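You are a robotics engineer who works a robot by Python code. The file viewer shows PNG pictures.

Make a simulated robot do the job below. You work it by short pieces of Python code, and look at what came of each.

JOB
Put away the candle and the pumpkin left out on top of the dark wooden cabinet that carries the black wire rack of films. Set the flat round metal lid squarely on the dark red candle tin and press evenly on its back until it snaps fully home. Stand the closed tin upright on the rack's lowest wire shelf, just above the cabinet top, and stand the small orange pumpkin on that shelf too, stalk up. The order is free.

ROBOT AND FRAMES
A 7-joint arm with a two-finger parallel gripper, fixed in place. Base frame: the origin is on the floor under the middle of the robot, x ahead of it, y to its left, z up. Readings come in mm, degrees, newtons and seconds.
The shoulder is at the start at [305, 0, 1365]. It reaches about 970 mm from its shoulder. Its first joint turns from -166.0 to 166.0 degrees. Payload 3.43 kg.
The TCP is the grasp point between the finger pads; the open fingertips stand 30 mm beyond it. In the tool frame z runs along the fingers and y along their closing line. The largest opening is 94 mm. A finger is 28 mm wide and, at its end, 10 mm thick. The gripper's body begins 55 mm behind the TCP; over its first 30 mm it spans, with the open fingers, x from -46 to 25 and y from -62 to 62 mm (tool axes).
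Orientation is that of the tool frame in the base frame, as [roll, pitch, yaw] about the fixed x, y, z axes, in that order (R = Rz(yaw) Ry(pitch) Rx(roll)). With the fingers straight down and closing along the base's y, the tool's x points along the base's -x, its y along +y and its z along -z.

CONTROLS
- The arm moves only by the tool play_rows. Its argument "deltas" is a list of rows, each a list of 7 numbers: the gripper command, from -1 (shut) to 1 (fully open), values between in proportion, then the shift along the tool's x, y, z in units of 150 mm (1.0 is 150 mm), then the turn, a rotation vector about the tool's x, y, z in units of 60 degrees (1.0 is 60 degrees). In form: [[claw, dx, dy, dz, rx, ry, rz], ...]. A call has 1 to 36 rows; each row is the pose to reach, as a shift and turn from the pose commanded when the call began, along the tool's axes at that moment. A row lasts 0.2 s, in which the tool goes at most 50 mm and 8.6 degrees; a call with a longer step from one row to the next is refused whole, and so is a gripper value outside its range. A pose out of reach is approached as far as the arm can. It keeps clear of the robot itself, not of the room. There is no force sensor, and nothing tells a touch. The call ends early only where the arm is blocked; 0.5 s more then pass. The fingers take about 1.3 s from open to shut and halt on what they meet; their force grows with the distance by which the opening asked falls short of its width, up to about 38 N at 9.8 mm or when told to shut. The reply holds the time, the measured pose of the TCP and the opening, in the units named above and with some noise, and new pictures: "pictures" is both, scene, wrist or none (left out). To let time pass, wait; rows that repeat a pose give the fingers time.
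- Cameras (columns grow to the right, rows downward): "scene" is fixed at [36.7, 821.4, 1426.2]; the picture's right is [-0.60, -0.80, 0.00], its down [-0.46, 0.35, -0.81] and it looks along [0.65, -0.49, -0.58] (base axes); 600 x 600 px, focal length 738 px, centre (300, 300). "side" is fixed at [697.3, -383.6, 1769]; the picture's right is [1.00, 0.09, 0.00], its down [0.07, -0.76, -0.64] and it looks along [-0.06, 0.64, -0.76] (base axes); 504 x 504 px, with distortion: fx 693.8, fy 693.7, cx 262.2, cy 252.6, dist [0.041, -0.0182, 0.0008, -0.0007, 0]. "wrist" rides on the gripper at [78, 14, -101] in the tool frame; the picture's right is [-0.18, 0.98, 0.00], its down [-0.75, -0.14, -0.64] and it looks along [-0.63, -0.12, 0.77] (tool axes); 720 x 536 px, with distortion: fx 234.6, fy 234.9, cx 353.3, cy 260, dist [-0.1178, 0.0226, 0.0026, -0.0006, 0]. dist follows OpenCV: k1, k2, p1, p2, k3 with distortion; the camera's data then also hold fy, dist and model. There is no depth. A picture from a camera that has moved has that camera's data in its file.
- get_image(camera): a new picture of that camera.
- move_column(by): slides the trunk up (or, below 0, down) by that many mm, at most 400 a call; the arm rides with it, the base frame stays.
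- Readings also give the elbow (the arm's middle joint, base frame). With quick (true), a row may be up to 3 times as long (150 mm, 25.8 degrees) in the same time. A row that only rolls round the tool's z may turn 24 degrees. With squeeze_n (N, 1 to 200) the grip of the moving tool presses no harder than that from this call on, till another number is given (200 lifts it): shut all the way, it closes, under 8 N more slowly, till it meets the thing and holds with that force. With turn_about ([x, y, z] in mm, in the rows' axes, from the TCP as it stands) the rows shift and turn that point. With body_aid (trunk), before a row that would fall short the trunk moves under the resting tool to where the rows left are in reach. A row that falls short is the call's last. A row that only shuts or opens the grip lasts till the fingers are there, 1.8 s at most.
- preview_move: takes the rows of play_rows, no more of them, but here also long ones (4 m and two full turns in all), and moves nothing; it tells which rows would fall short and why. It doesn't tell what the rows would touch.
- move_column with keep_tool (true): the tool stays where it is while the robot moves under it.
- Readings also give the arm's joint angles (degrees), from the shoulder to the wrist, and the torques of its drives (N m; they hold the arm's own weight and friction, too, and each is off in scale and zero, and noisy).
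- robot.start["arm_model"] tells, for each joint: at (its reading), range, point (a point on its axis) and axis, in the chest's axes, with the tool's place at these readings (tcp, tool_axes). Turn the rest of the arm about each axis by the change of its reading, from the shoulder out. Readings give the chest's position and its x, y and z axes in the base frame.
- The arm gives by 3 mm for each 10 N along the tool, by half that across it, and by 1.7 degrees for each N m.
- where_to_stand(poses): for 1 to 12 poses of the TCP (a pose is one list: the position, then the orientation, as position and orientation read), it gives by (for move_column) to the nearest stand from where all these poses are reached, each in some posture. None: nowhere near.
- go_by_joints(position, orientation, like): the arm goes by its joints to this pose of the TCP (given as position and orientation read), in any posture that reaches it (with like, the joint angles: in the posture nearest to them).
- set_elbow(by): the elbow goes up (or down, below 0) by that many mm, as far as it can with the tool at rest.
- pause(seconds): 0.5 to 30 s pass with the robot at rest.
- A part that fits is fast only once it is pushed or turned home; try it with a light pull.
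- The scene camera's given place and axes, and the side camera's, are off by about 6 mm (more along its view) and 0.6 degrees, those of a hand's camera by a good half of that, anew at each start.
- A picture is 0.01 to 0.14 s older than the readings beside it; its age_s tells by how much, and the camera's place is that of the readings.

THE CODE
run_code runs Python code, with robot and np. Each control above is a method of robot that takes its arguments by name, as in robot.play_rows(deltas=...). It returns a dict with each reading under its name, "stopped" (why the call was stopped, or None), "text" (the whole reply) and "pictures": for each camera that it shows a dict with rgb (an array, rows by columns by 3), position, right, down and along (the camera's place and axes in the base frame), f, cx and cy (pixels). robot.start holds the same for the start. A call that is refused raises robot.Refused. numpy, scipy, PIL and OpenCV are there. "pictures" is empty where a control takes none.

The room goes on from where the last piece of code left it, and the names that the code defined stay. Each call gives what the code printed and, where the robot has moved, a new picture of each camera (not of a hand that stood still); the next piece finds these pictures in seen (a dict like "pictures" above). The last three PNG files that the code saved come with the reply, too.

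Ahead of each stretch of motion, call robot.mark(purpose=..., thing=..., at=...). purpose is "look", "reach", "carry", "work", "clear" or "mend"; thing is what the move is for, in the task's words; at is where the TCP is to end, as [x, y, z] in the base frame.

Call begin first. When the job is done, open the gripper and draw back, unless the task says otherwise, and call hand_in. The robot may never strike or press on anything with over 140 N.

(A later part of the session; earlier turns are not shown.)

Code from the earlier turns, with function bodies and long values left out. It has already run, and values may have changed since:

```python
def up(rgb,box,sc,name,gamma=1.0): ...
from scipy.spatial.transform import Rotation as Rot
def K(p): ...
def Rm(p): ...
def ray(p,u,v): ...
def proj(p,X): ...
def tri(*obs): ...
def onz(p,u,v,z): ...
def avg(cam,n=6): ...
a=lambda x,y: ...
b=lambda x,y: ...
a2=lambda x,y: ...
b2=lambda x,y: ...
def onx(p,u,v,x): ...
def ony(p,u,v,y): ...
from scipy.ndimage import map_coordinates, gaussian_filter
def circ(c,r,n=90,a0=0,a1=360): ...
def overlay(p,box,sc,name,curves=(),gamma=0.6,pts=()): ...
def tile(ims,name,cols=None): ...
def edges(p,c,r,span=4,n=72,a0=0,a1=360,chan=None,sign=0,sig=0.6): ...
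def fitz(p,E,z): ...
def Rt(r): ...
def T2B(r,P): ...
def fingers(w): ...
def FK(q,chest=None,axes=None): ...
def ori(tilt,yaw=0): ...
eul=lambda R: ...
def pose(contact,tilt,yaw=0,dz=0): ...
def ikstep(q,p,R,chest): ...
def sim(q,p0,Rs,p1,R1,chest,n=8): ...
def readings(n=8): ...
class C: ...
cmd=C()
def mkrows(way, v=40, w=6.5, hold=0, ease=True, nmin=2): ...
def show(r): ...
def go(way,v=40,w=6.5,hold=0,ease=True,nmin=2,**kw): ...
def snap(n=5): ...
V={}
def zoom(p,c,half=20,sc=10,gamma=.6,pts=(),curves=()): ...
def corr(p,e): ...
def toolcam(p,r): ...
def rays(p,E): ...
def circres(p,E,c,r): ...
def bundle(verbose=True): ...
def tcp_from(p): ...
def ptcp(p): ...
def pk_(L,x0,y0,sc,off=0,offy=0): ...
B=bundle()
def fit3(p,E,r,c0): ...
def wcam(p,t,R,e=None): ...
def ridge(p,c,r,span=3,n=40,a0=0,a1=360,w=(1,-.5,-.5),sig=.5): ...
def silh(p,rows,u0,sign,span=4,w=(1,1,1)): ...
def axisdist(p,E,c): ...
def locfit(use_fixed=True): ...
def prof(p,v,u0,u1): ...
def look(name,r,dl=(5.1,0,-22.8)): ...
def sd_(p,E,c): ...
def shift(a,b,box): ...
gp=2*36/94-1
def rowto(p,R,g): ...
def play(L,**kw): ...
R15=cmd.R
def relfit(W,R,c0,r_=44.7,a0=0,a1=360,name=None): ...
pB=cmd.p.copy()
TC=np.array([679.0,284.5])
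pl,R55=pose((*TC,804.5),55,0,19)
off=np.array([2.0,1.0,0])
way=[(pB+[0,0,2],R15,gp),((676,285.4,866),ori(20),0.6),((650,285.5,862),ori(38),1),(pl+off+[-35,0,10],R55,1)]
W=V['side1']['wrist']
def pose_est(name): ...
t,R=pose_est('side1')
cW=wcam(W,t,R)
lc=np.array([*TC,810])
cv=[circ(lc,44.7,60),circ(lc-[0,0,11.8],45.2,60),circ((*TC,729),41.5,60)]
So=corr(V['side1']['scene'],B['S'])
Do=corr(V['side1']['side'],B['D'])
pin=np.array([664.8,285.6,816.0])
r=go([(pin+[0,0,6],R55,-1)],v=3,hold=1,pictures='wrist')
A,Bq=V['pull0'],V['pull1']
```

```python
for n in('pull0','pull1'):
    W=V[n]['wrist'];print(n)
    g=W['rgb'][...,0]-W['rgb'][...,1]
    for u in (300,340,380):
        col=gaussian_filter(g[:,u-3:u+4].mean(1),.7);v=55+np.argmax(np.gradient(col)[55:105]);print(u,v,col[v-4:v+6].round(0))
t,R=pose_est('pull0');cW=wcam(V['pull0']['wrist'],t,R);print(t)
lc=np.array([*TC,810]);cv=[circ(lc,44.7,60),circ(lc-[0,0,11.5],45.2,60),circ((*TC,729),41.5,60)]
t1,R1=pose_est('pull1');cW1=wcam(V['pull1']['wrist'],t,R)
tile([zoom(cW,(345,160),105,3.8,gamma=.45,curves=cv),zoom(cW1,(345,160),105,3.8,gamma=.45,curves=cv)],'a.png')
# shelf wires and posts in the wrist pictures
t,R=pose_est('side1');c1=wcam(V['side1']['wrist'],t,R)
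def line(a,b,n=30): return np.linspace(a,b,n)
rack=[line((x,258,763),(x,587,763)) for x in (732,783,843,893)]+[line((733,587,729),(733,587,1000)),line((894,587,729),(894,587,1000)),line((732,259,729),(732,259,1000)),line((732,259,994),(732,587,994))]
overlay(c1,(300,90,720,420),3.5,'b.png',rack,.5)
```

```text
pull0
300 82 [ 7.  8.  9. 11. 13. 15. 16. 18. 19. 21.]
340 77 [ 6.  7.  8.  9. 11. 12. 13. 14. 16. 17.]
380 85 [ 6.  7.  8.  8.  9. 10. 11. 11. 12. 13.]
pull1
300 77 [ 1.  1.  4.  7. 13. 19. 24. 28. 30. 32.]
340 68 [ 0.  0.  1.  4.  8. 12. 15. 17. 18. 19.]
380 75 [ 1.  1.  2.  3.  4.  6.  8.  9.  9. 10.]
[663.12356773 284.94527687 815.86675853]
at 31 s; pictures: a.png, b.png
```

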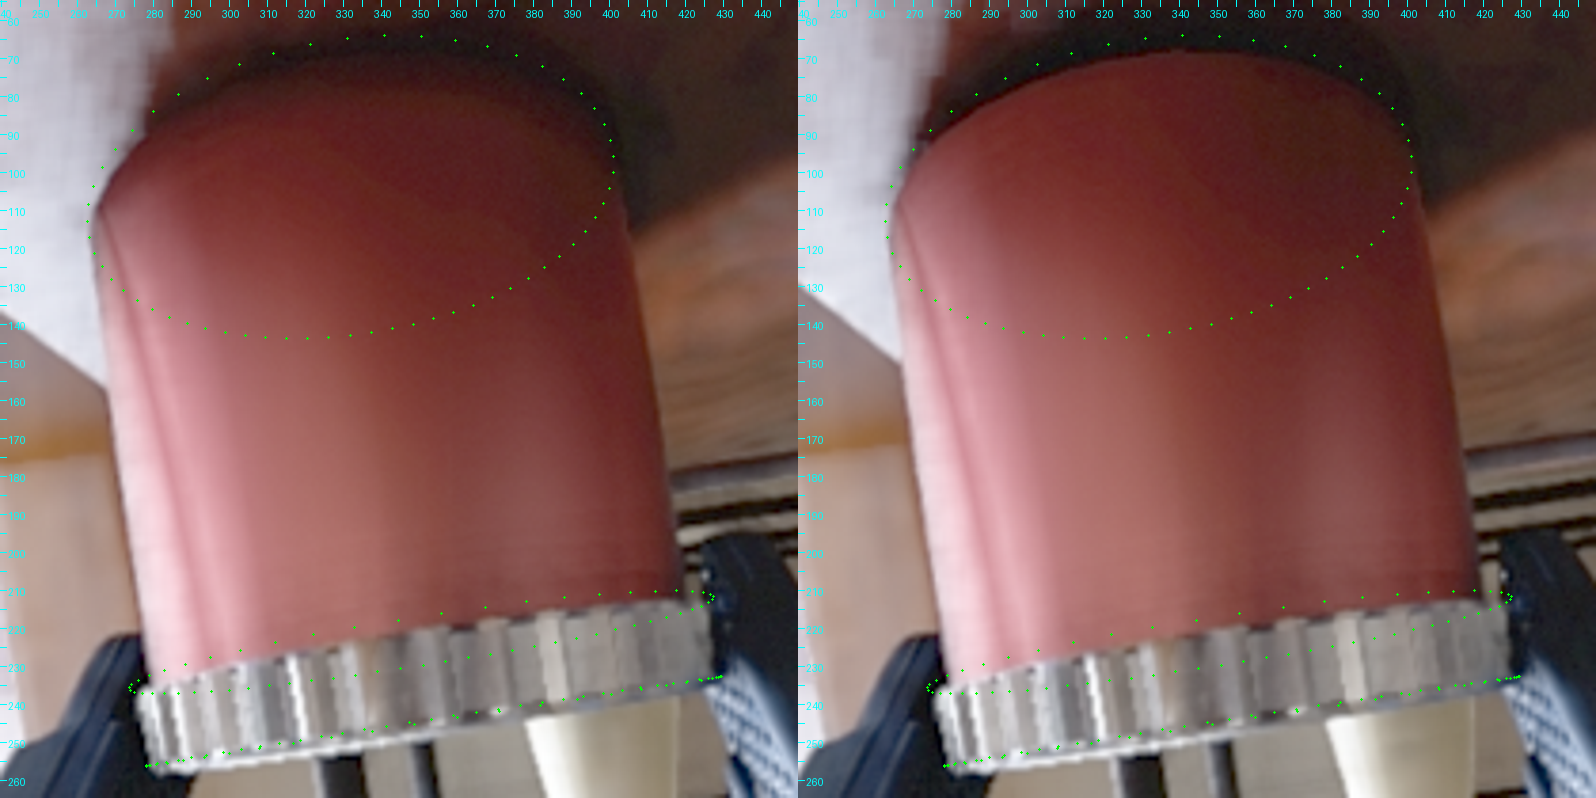

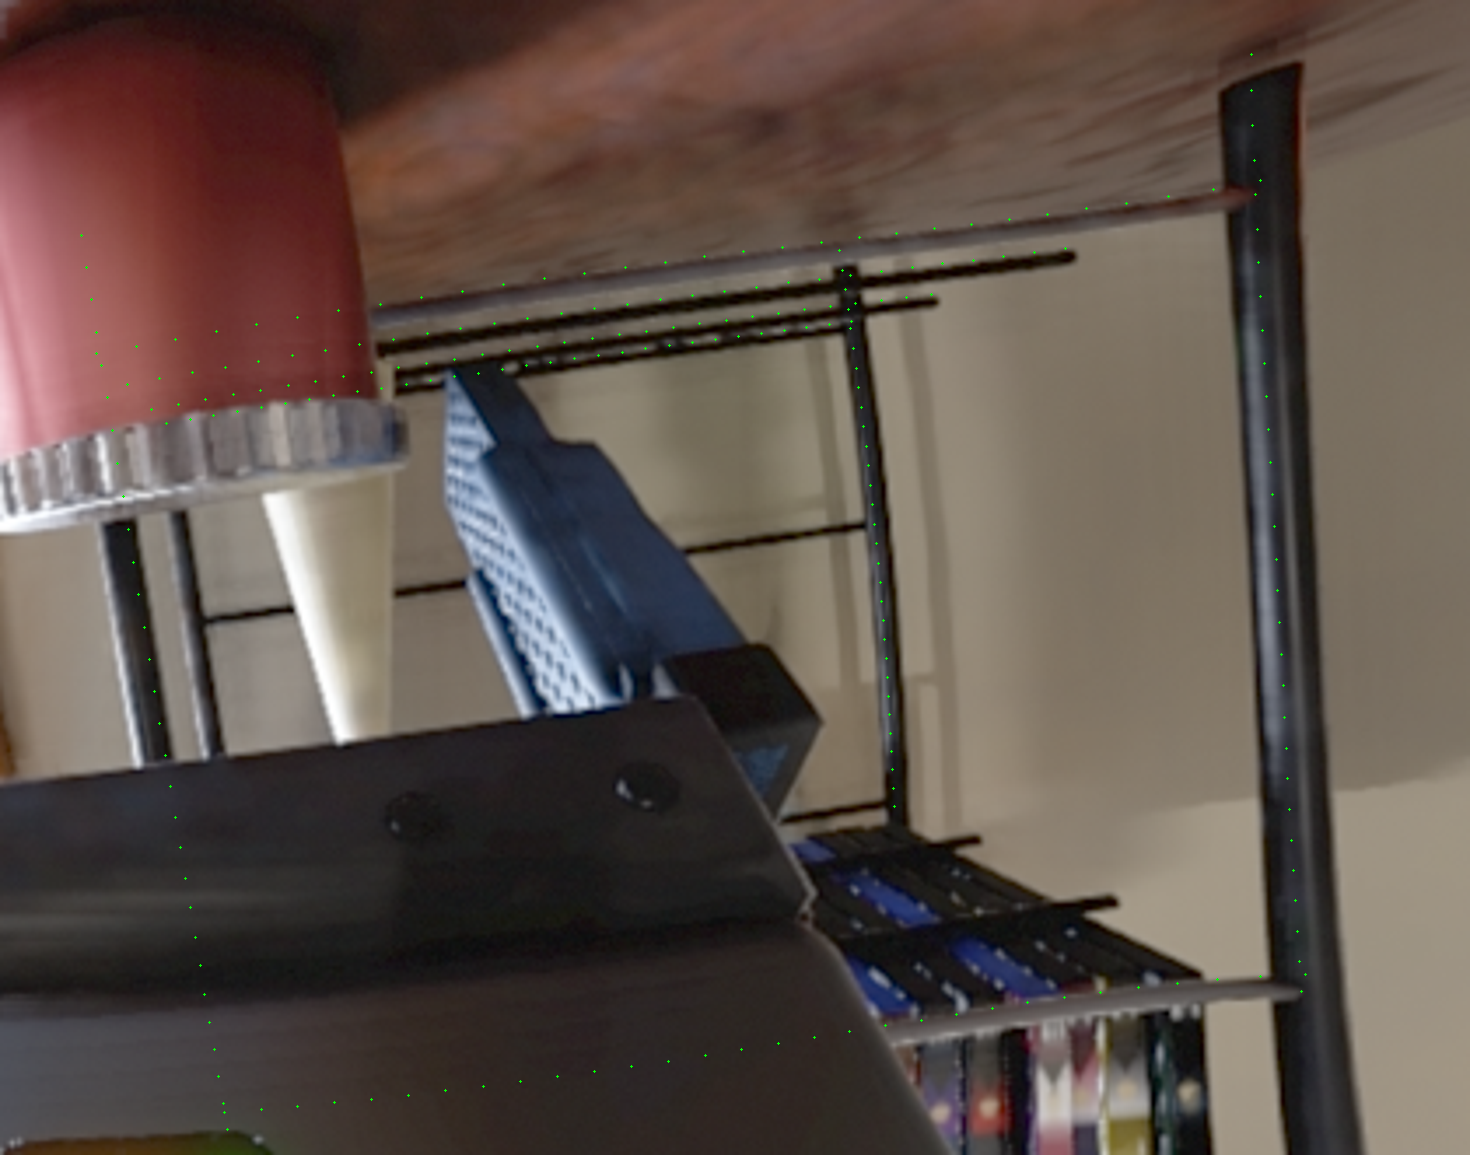

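```python
for n in('free','pull0','pull1'):
    g=V[n]['scene']['rgb'][344:384,320:334,0].mean(1);print(n,(g[1:]-g[:-1]).round(1))
for v in (96,100,104,108,112):
    for n in('pull0','pull1'):
        print(n,v,V[n]['wrist']['rgb'][v,260:278,2].round().astype(int))
tile([zoom(V[n]['wrist'],(285,95),30,12,gamma=.4) for n in('pull0','pull1')]+[zoom(V[n]['wrist'],(345,75),30,12,gamma=.3) for n in('pull0','pull1')],'a.png',2)
```

```text
free [ 2.2  1.8  0.3 -0.6 -0.7 -0.3 -0.   2.3 -0.2 -0.8 -0.6 -0.6 -0.8 -0.7
 -0.4 -0.   2.4  0.  -0.8 -0.6 -1.  -0.8 -0.9 -0.8 -0.9  0.5 -1.9 -2.8
 -2.4 -2.3 -2.2 -1.8 -2.4 -4.2 -4.4  0.1  1.4  1.2  1. ]
pull0 [ 2.9  1.7  0.5 -0.4 -0.9 -0.7 -0.7  0.6  0.8  1.3  0.   0.  -0.3 -0.3
 -0.4 -0.4  0.6  1.1  0.2 -0.3 -0.6 -0.5 -1.  -1.2 -1.4 -0.8 -0.8 -2.2
 -2.5 -2.2 -2.2 -1.9 -1.9 -4.3 -4.7 -3.3  1.2  1.3  0.9]
pull1 [-0.8 -0.6 -0.6 -0.6  0.1  1.4  0.7  0.2 -0.3 -0.5  0.  -0.5 -0.5  0.3
  1.7  0.3 -0.8 -0.5 -0.5 -0.5 -0.5 -0.5 -0.3  1.1 -1.1 -1.8 -1.9 -2.3
 -2.7 -2.9 -2.3 -2.7 -9.5 -2.  -0.9 14.6 -1.8  1.4  1.1]
pull0 96 [167 164 162 154 150 146 142 129 115  97  85  64  38  14   4   3   4   4]
pull1 96 [164 160 152 141 127 107  90  67  46  25  16  10  14  16  14  13  14  13]
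pull0 100 [173 168 162 154 148 142 136 122  92  45  12   6   7   7   7   6   7   7]
pull1 100 [167 160 146 131 110  88  73  53  35  22  19  21  23  22  22  21  20  19]
pull0 104 [180 178 173 170 162 155 121  58  16  10  10  12  11  12  13  14  15  16]
pull1 104 [142 133 124 110  97  87  70  41  28  30  32  31  30  30  30  30  29  28]
pull0 108 [174 172 168 160 134  68  21  16  16  16  18  20  21  21  24  23  23  24]
pull1 108 [156 146 142 129 102  58  33  36  39  37  38  39  38  37  36  34  33  32]
pull0 112 [158 151 154 129  73  41  28  23  31  36  35  35  36  36  36  35  32  32]
pull1 112 [184 177 174 148  93  61  47  42  42  49  50  48  48  47  46  44  41  40]
at 31 s; pictures: a.png
```

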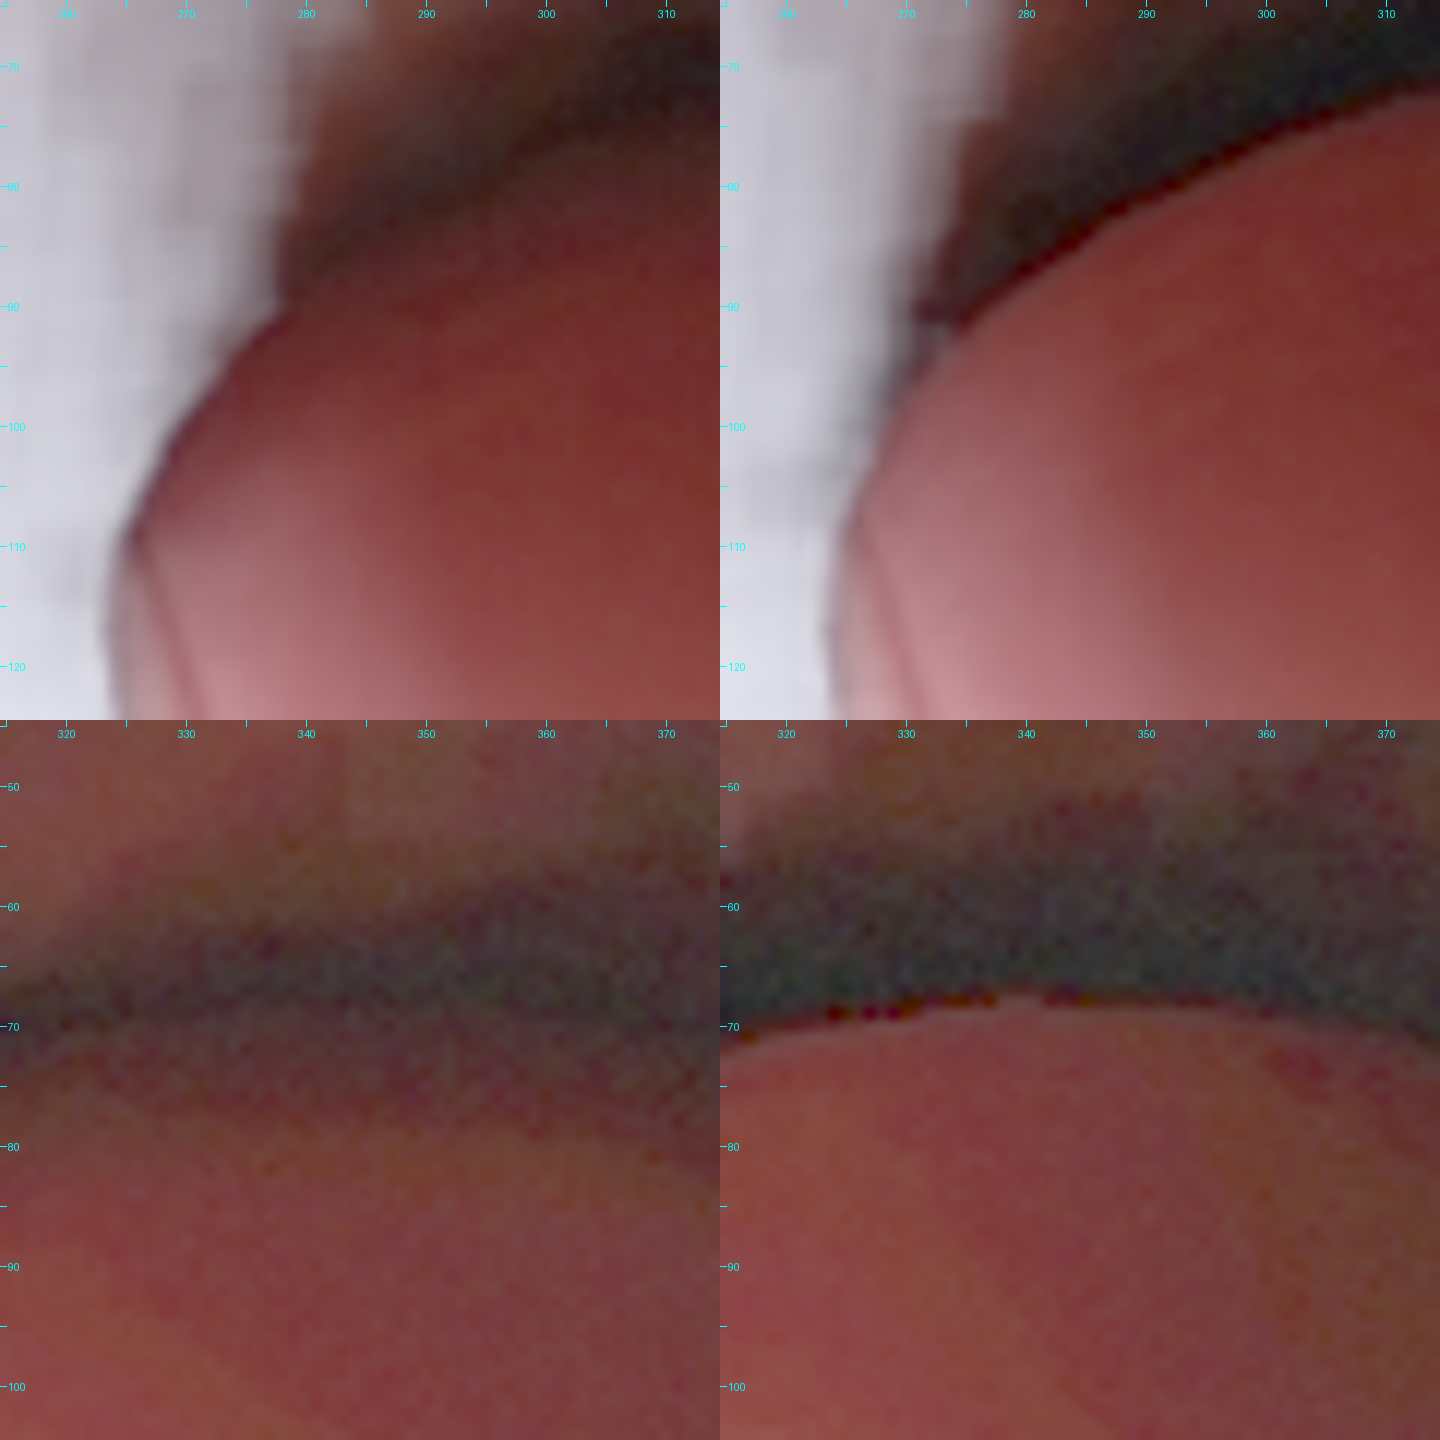

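```python
robot.mark(purpose='reach',thing='closed candle tin',at=[663,285,774])
L=[(pin+[0,0,3],R55,-1),(pin+[0,0,0],R55,-1),(pin+[0,0,-1],R55,-1),(pin+[0,0,-1],R55,-1),(pin+[0,0,-1],R55,1)]
L+=[(pin+[dx,0,-dz],R55,1) for dx,dz in [(0,5),(0,14),(0,25),(0,35),(0,40),(0,41.5),(0,41.5)]]
r=play(L,pictures='wrist')
V['tin0']=dict(snap(4),r=r)
t,R=pose_est('tin0');cW=wcam(V['tin0']['wrist'],t,R);print(t)
lc=np.array([*TC,811]);cv=[circ(lc,44.7,60),circ(lc-[0,0,11.5],45.2,60),circ((*TC,730.5),41.5,60)]
zoom(cW,(350,230),130,4.5,gamma=.5,curves=cv).save('a.png')
tile([zoom(V['tin0']['scene'],(355,370),65,6),zoom(V['tin0']['side'],(265,345),65,6)],'b.png')
```

```text
t 34.0 pos [663.5, 284.4, 773.1] ori [180.0, 54.9, -180.0] w 93.6 elbow [693.2, 105.3, 1133.7] stopped None
  q [-10.9, 98.1, -135.4, 130.4, -143.6, 100.4, -24.7] tau [1.51, 19.94, 6.77, 1.7, -0.39, 0.82, -0.04]
  err [-1.3 -1.2 -1.4] [0.  0.1 0. ]
[663.5335169  284.42646708 773.14433005]
at 34 s; pictures: scene, wrist, side, a.png, b.png
```

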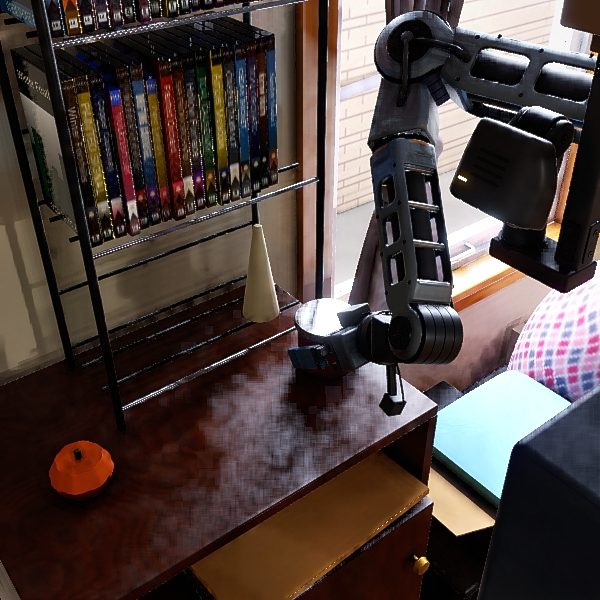

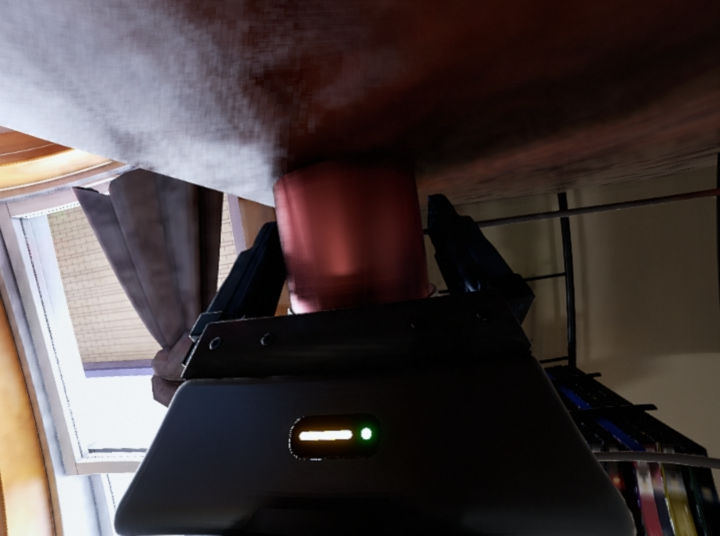

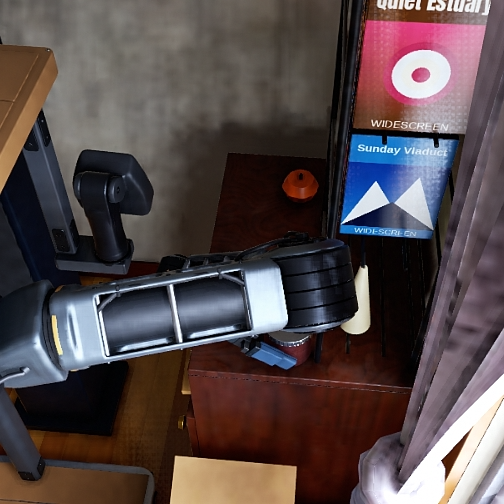

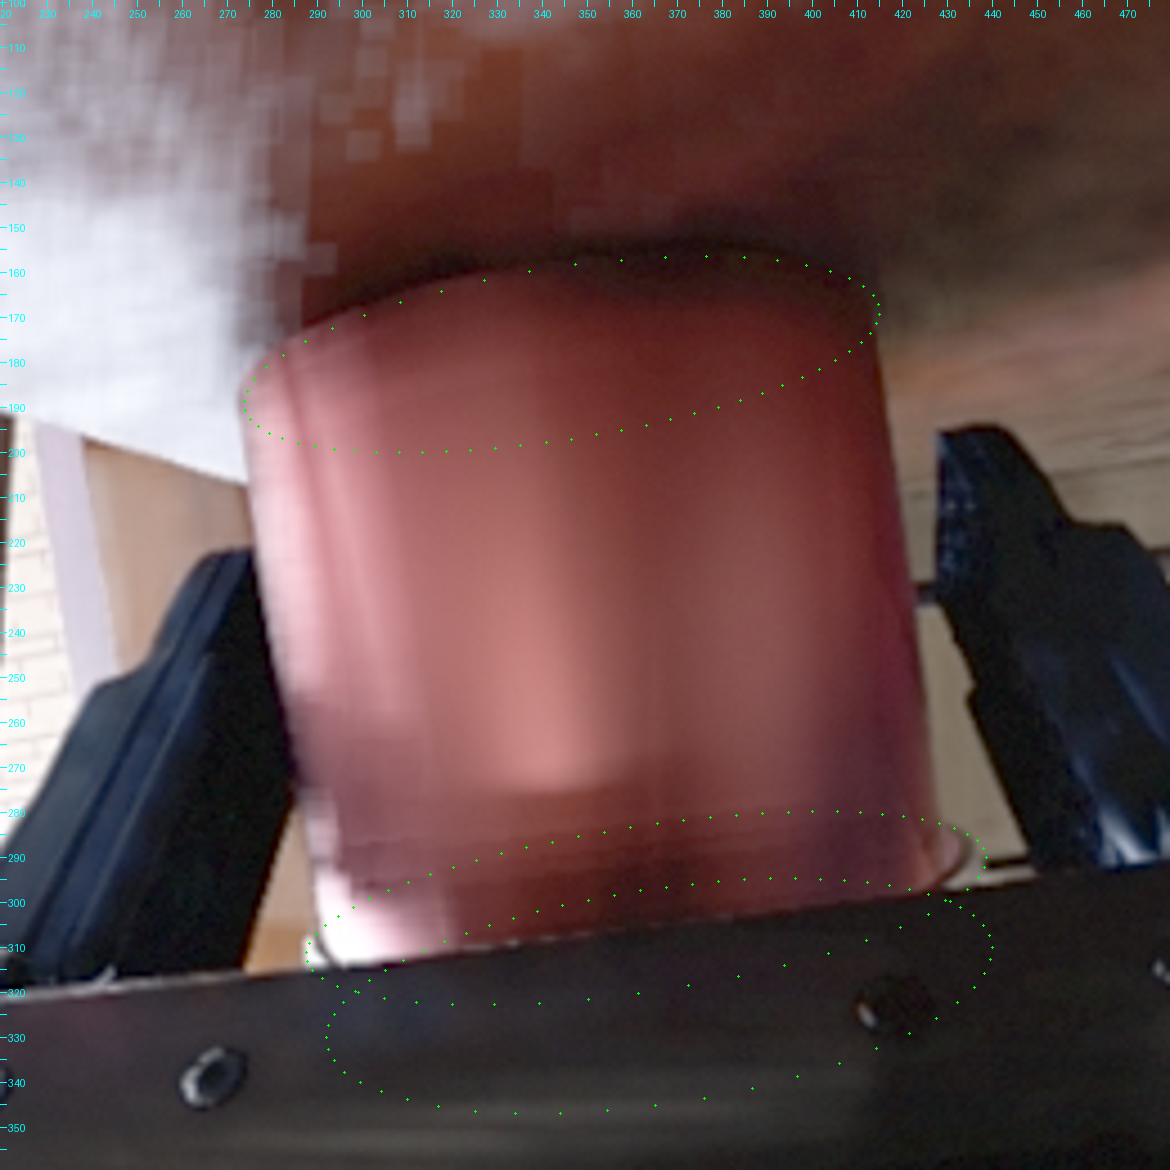

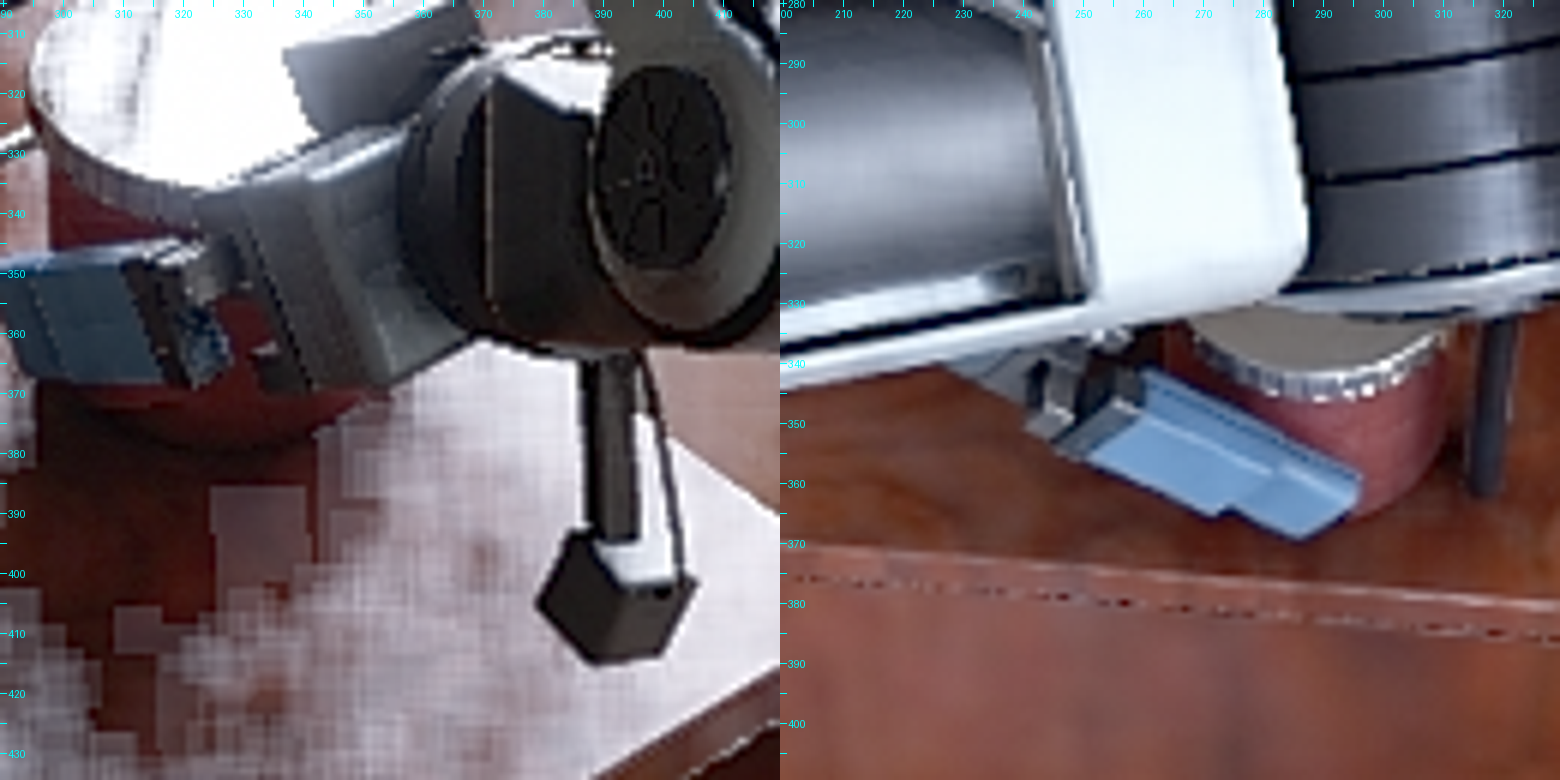

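```python
r=go([(cmd.p,R55,-1)],nmin=1,squeeze_n=25,pictures='wrist')
V['tin1']=dict(snap(3),r=r)
ptin=cmd.p.copy();print(ptin)
if 80<r['gripper_width']<85:
    robot.mark(purpose='carry',thing='closed candle tin to the lowest wire shelf',at=[797,418,810])
    way=[(ptin+[-4,1,22],R55,-1),((660,312,826),R55,-1),((682,385,830),R55,-1),((715,416,830),R55,-1),((770,419,828),R55,-1),((799,419,823),R55,-1)]
    pv=robot.preview_move(deltas=mkrows(way,v=22))['text'];print(pv)
    if 'every row' in pv:
        r=go(way,v=22,hold=1,pictures='wrist')
        V['sh0']=dict(snap(5),r=r)
        t,R=pose_est('sh0');cW=wcam(V['sh0']['wrist'],t,R);print(t)
        rack=[line((x,258,764.5),(x,587,764.5),60) for x in (732,783,843,893)]+[line((733,587,729),(733,587,1000)),line((894,587,729),(894,587,1000))]
        bc=t+[15.5,0,-42.7]
        overlay(cW,(120,60,620,330),3,'a.png',rack+[circ(bc,41.5,50)],.5)
        tile([zoom(V['sh0']['scene'],(215,290),90,4.5),zoom(V['sh0']['side'],(355,280),90,4.5)],'b.png')
```

```text
t 35.2 pos [663.4, 284.2, 773.2] ori [-179.9, 54.9, -180.0] w 85.1 elbow [693.2, 105.3, 1133.7] stopped None
  q [-10.9, 98.1, -135.4, 130.4, -143.5, 100.4, -24.7] tau [0.14, 21.23, 6.56, 1.51, -0.44, 0.91, 0.08]
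  err [-1.4 -1.4 -1.3] [-0.06  0.1  -0.08]
[664.8 285.6 774.5]
at 35 s; pictures: scene, wrist, side
```

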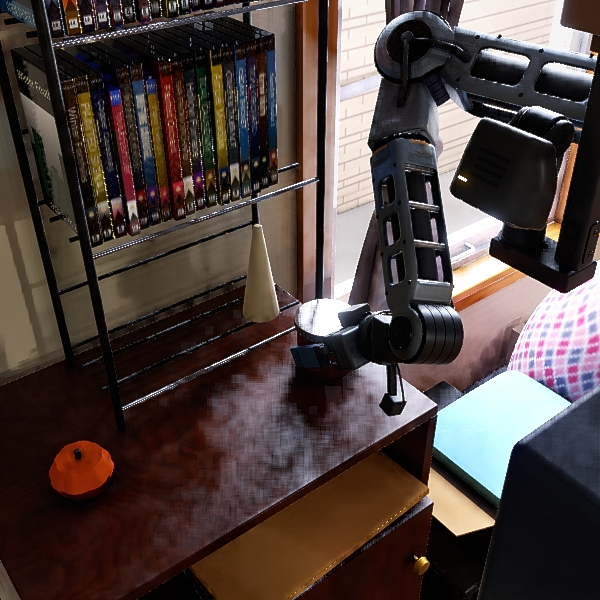

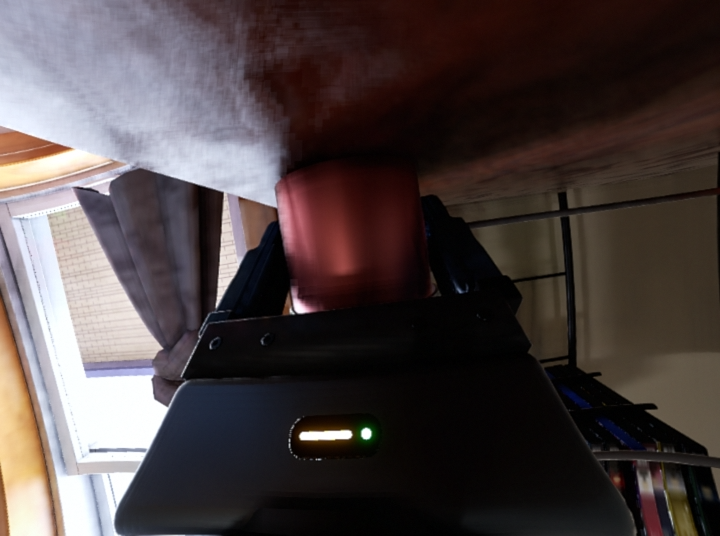

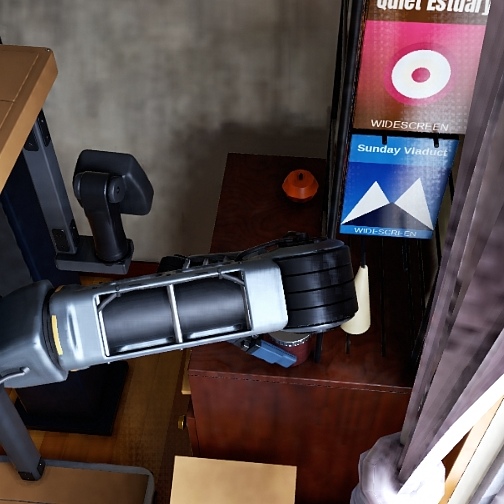

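```python
V['tin1']=dict(snap(6),r=r)
t,R=pose_est('tin1');cW=wcam(V['tin1']['wrist'],t,R)
zoom(cW,(350,235),110,5.5,gamma=.4).save('a.png')
tile([zoom(V['tin1']['scene'],(325,345),40,10),zoom(V['tin1']['side'],(280,348),32,12.5)],'b.png')
print(shift(V['tin0']['wrist']['rgb'],V['tin1']['wrist']['rgb'],(290,200,400,290)))
W=V['tin1']['wrist']
for v in (188,192): prof(W,v,272,281)
for v in (178,186): prof(W,v,413,423)
```

```text
(array([ 2.58, -0.03]), 0.987)
272 [187 192 212] | 273 [184 184 203] | 274 [154 144 160] | 275 [121  98 111] | 276 [134  98 109] | 277 [148 103 113] | 278 [152 100 109] | 279 [147  90  99] | 280 [149  87  97] | 
272 [206 214 232] | 273 [211 216 234] | 274 [204 203 218] | 275 [140 126 139] | 276 [118  89 100] | 277 [132  91 101] | 278 [149  98 109] | 279 [156  98 109] | 280 [166 103 114] | 
413 [24  3  2] | 414 [23  4  2] | 415 [21  3  2] | 416 [20  3  1] | 417 [26  9  4] | 418 [38 21 14] | 419 [42 23 15] | 420 [43 24 14] | 421 [45 24 16] | 422 [46 26 17] | 
413 [32  4  4] | 414 [29  4  4] | 415 [27  4  4] | 416 [25  4  3] | 417 [24  2  1] | 418 [33  9  4] | 419 [59 32 23] | 420 [66 36 25] | 421 [67 35 24] | 422 [67 35 24] |
at 35 s; pictures: a.png, b.png
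```

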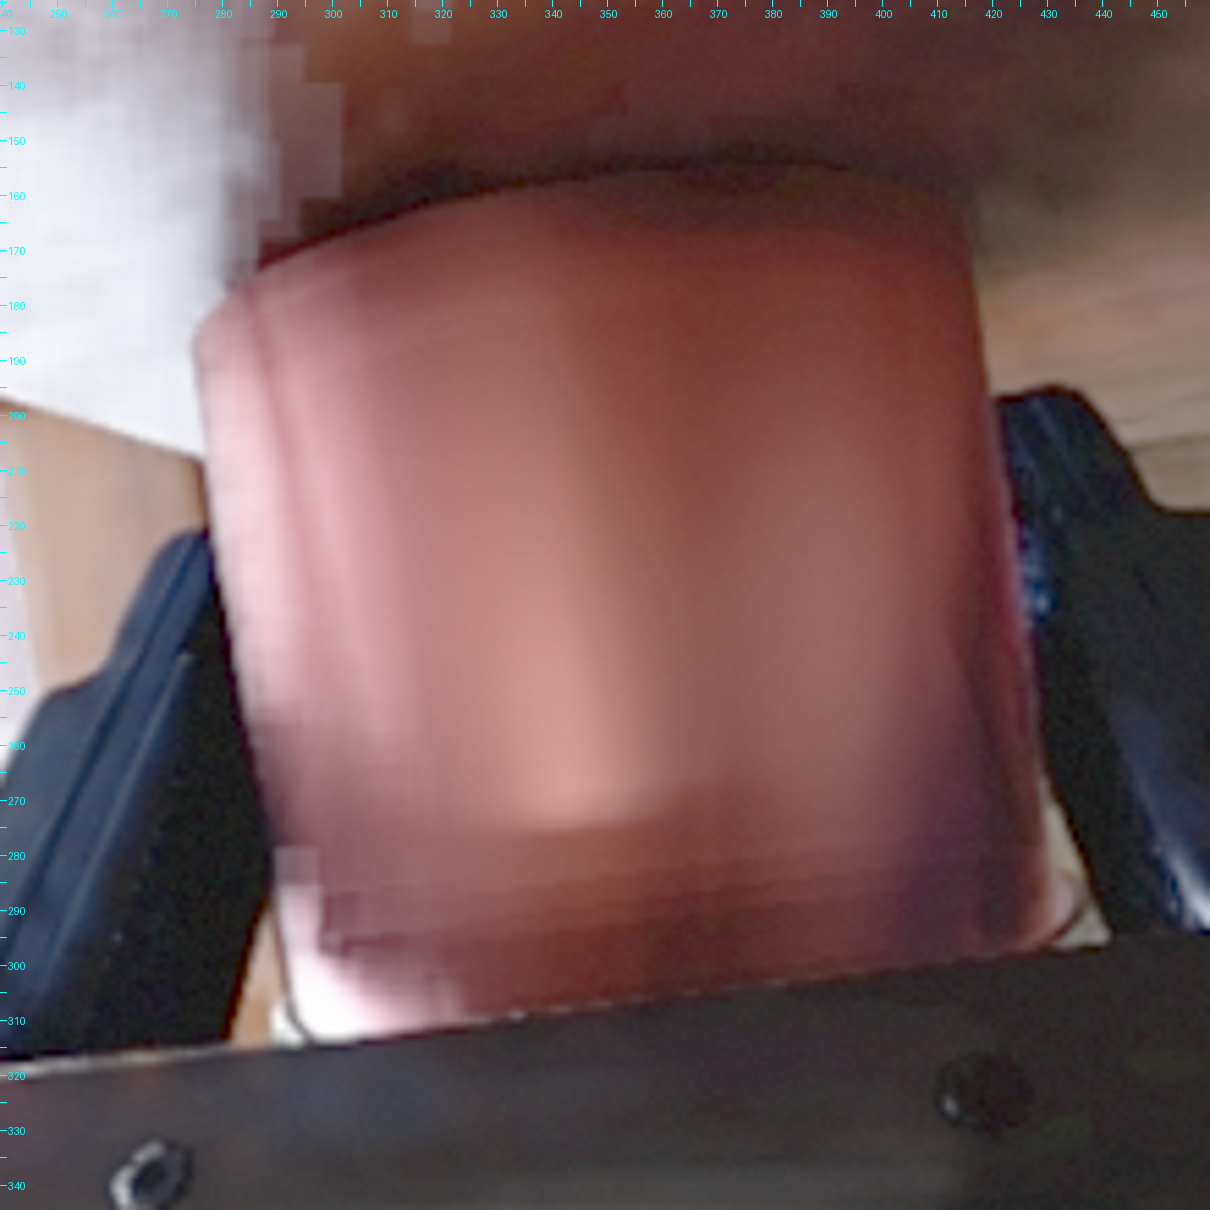

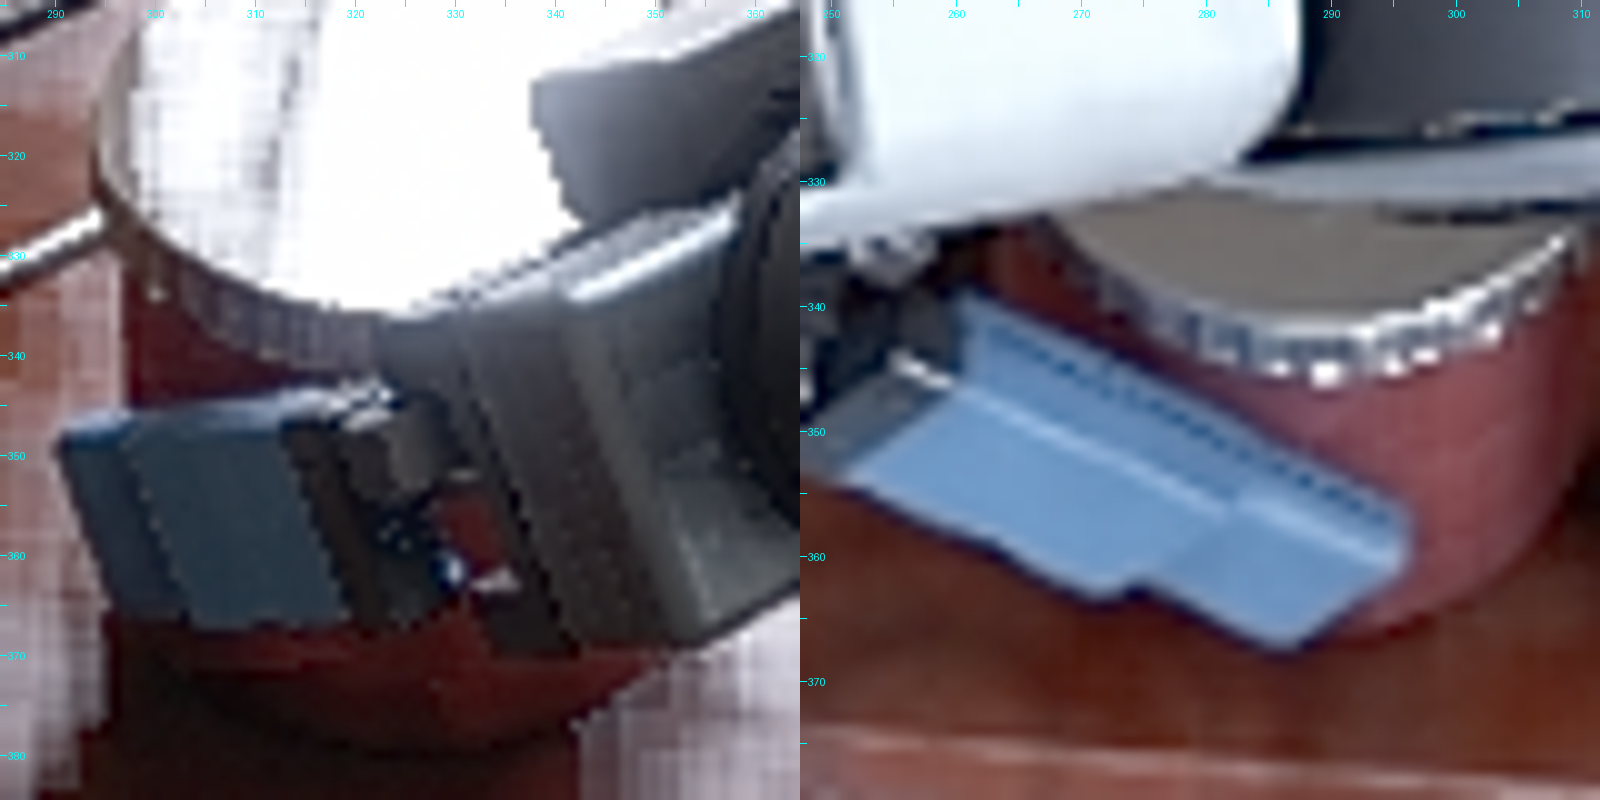

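```python
robot.mark(purpose='carry',thing='closed candle tin to the lowest wire shelf',at=[797,418,810])
way=[(ptin+[-4,1,22],R55,-1),((660,312,826),R55,-1),((682,385,830),R55,-1),((715,416,830),R55,-1),((770,419,828),R55,-1),((799,419,823),R55,-1)]
pv=robot.preview_move(deltas=mkrows(way,v=22))['text'];print(pv)
if 'every row' in pv:
    r=go(way,v=22,hold=1,pictures='wrist')
    V['sh0']=dict(snap(5),r=r)
    t,R=pose_est('sh0');cW=wcam(V['sh0']['wrist'],t,R);print(t)
    rack=[line((x,258,764.5),(x,587,764.5),60) for x in (732,783,843,893)]+[line((733,587,729),(733,587,1000)),line((894,587,729),(894,587,1000))]
    bc=t+[15.5,0,-42.7]
    overlay(cW,(120,60,620,330),3,'a.png',rack+[circ(bc,41.5,50)],.5)
    tile([zoom(V['sh0']['scene'],(215,290),90,4.5),zoom(V['sh0']['side'],(355,280),90,4.5)],'b.png')
```

```text
every row is in reach
t 39.3 pos [754.0, 420.1, 824.6] ori [-179.6, 54.0, -178.6] w 85.1 elbow [680.1, 142.3, 1170.9] stopped stopped in row 15: the arm was blocked; the commanded pose is now the measured one
  q [-16.2, 102.7, -126.4, 107.1, -133.8, 86.0, -44.3] tau [0.86, 25.33, 9.39, -2.29, -0.79, 1.0, 0.04]
  err [-45.    1.1   1.6] [-0.24  1.    1.07]
[754.17365108 420.22829582 824.02932209]
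at 39 s; pictures: scene, wrist, side, a.png, b.png
```

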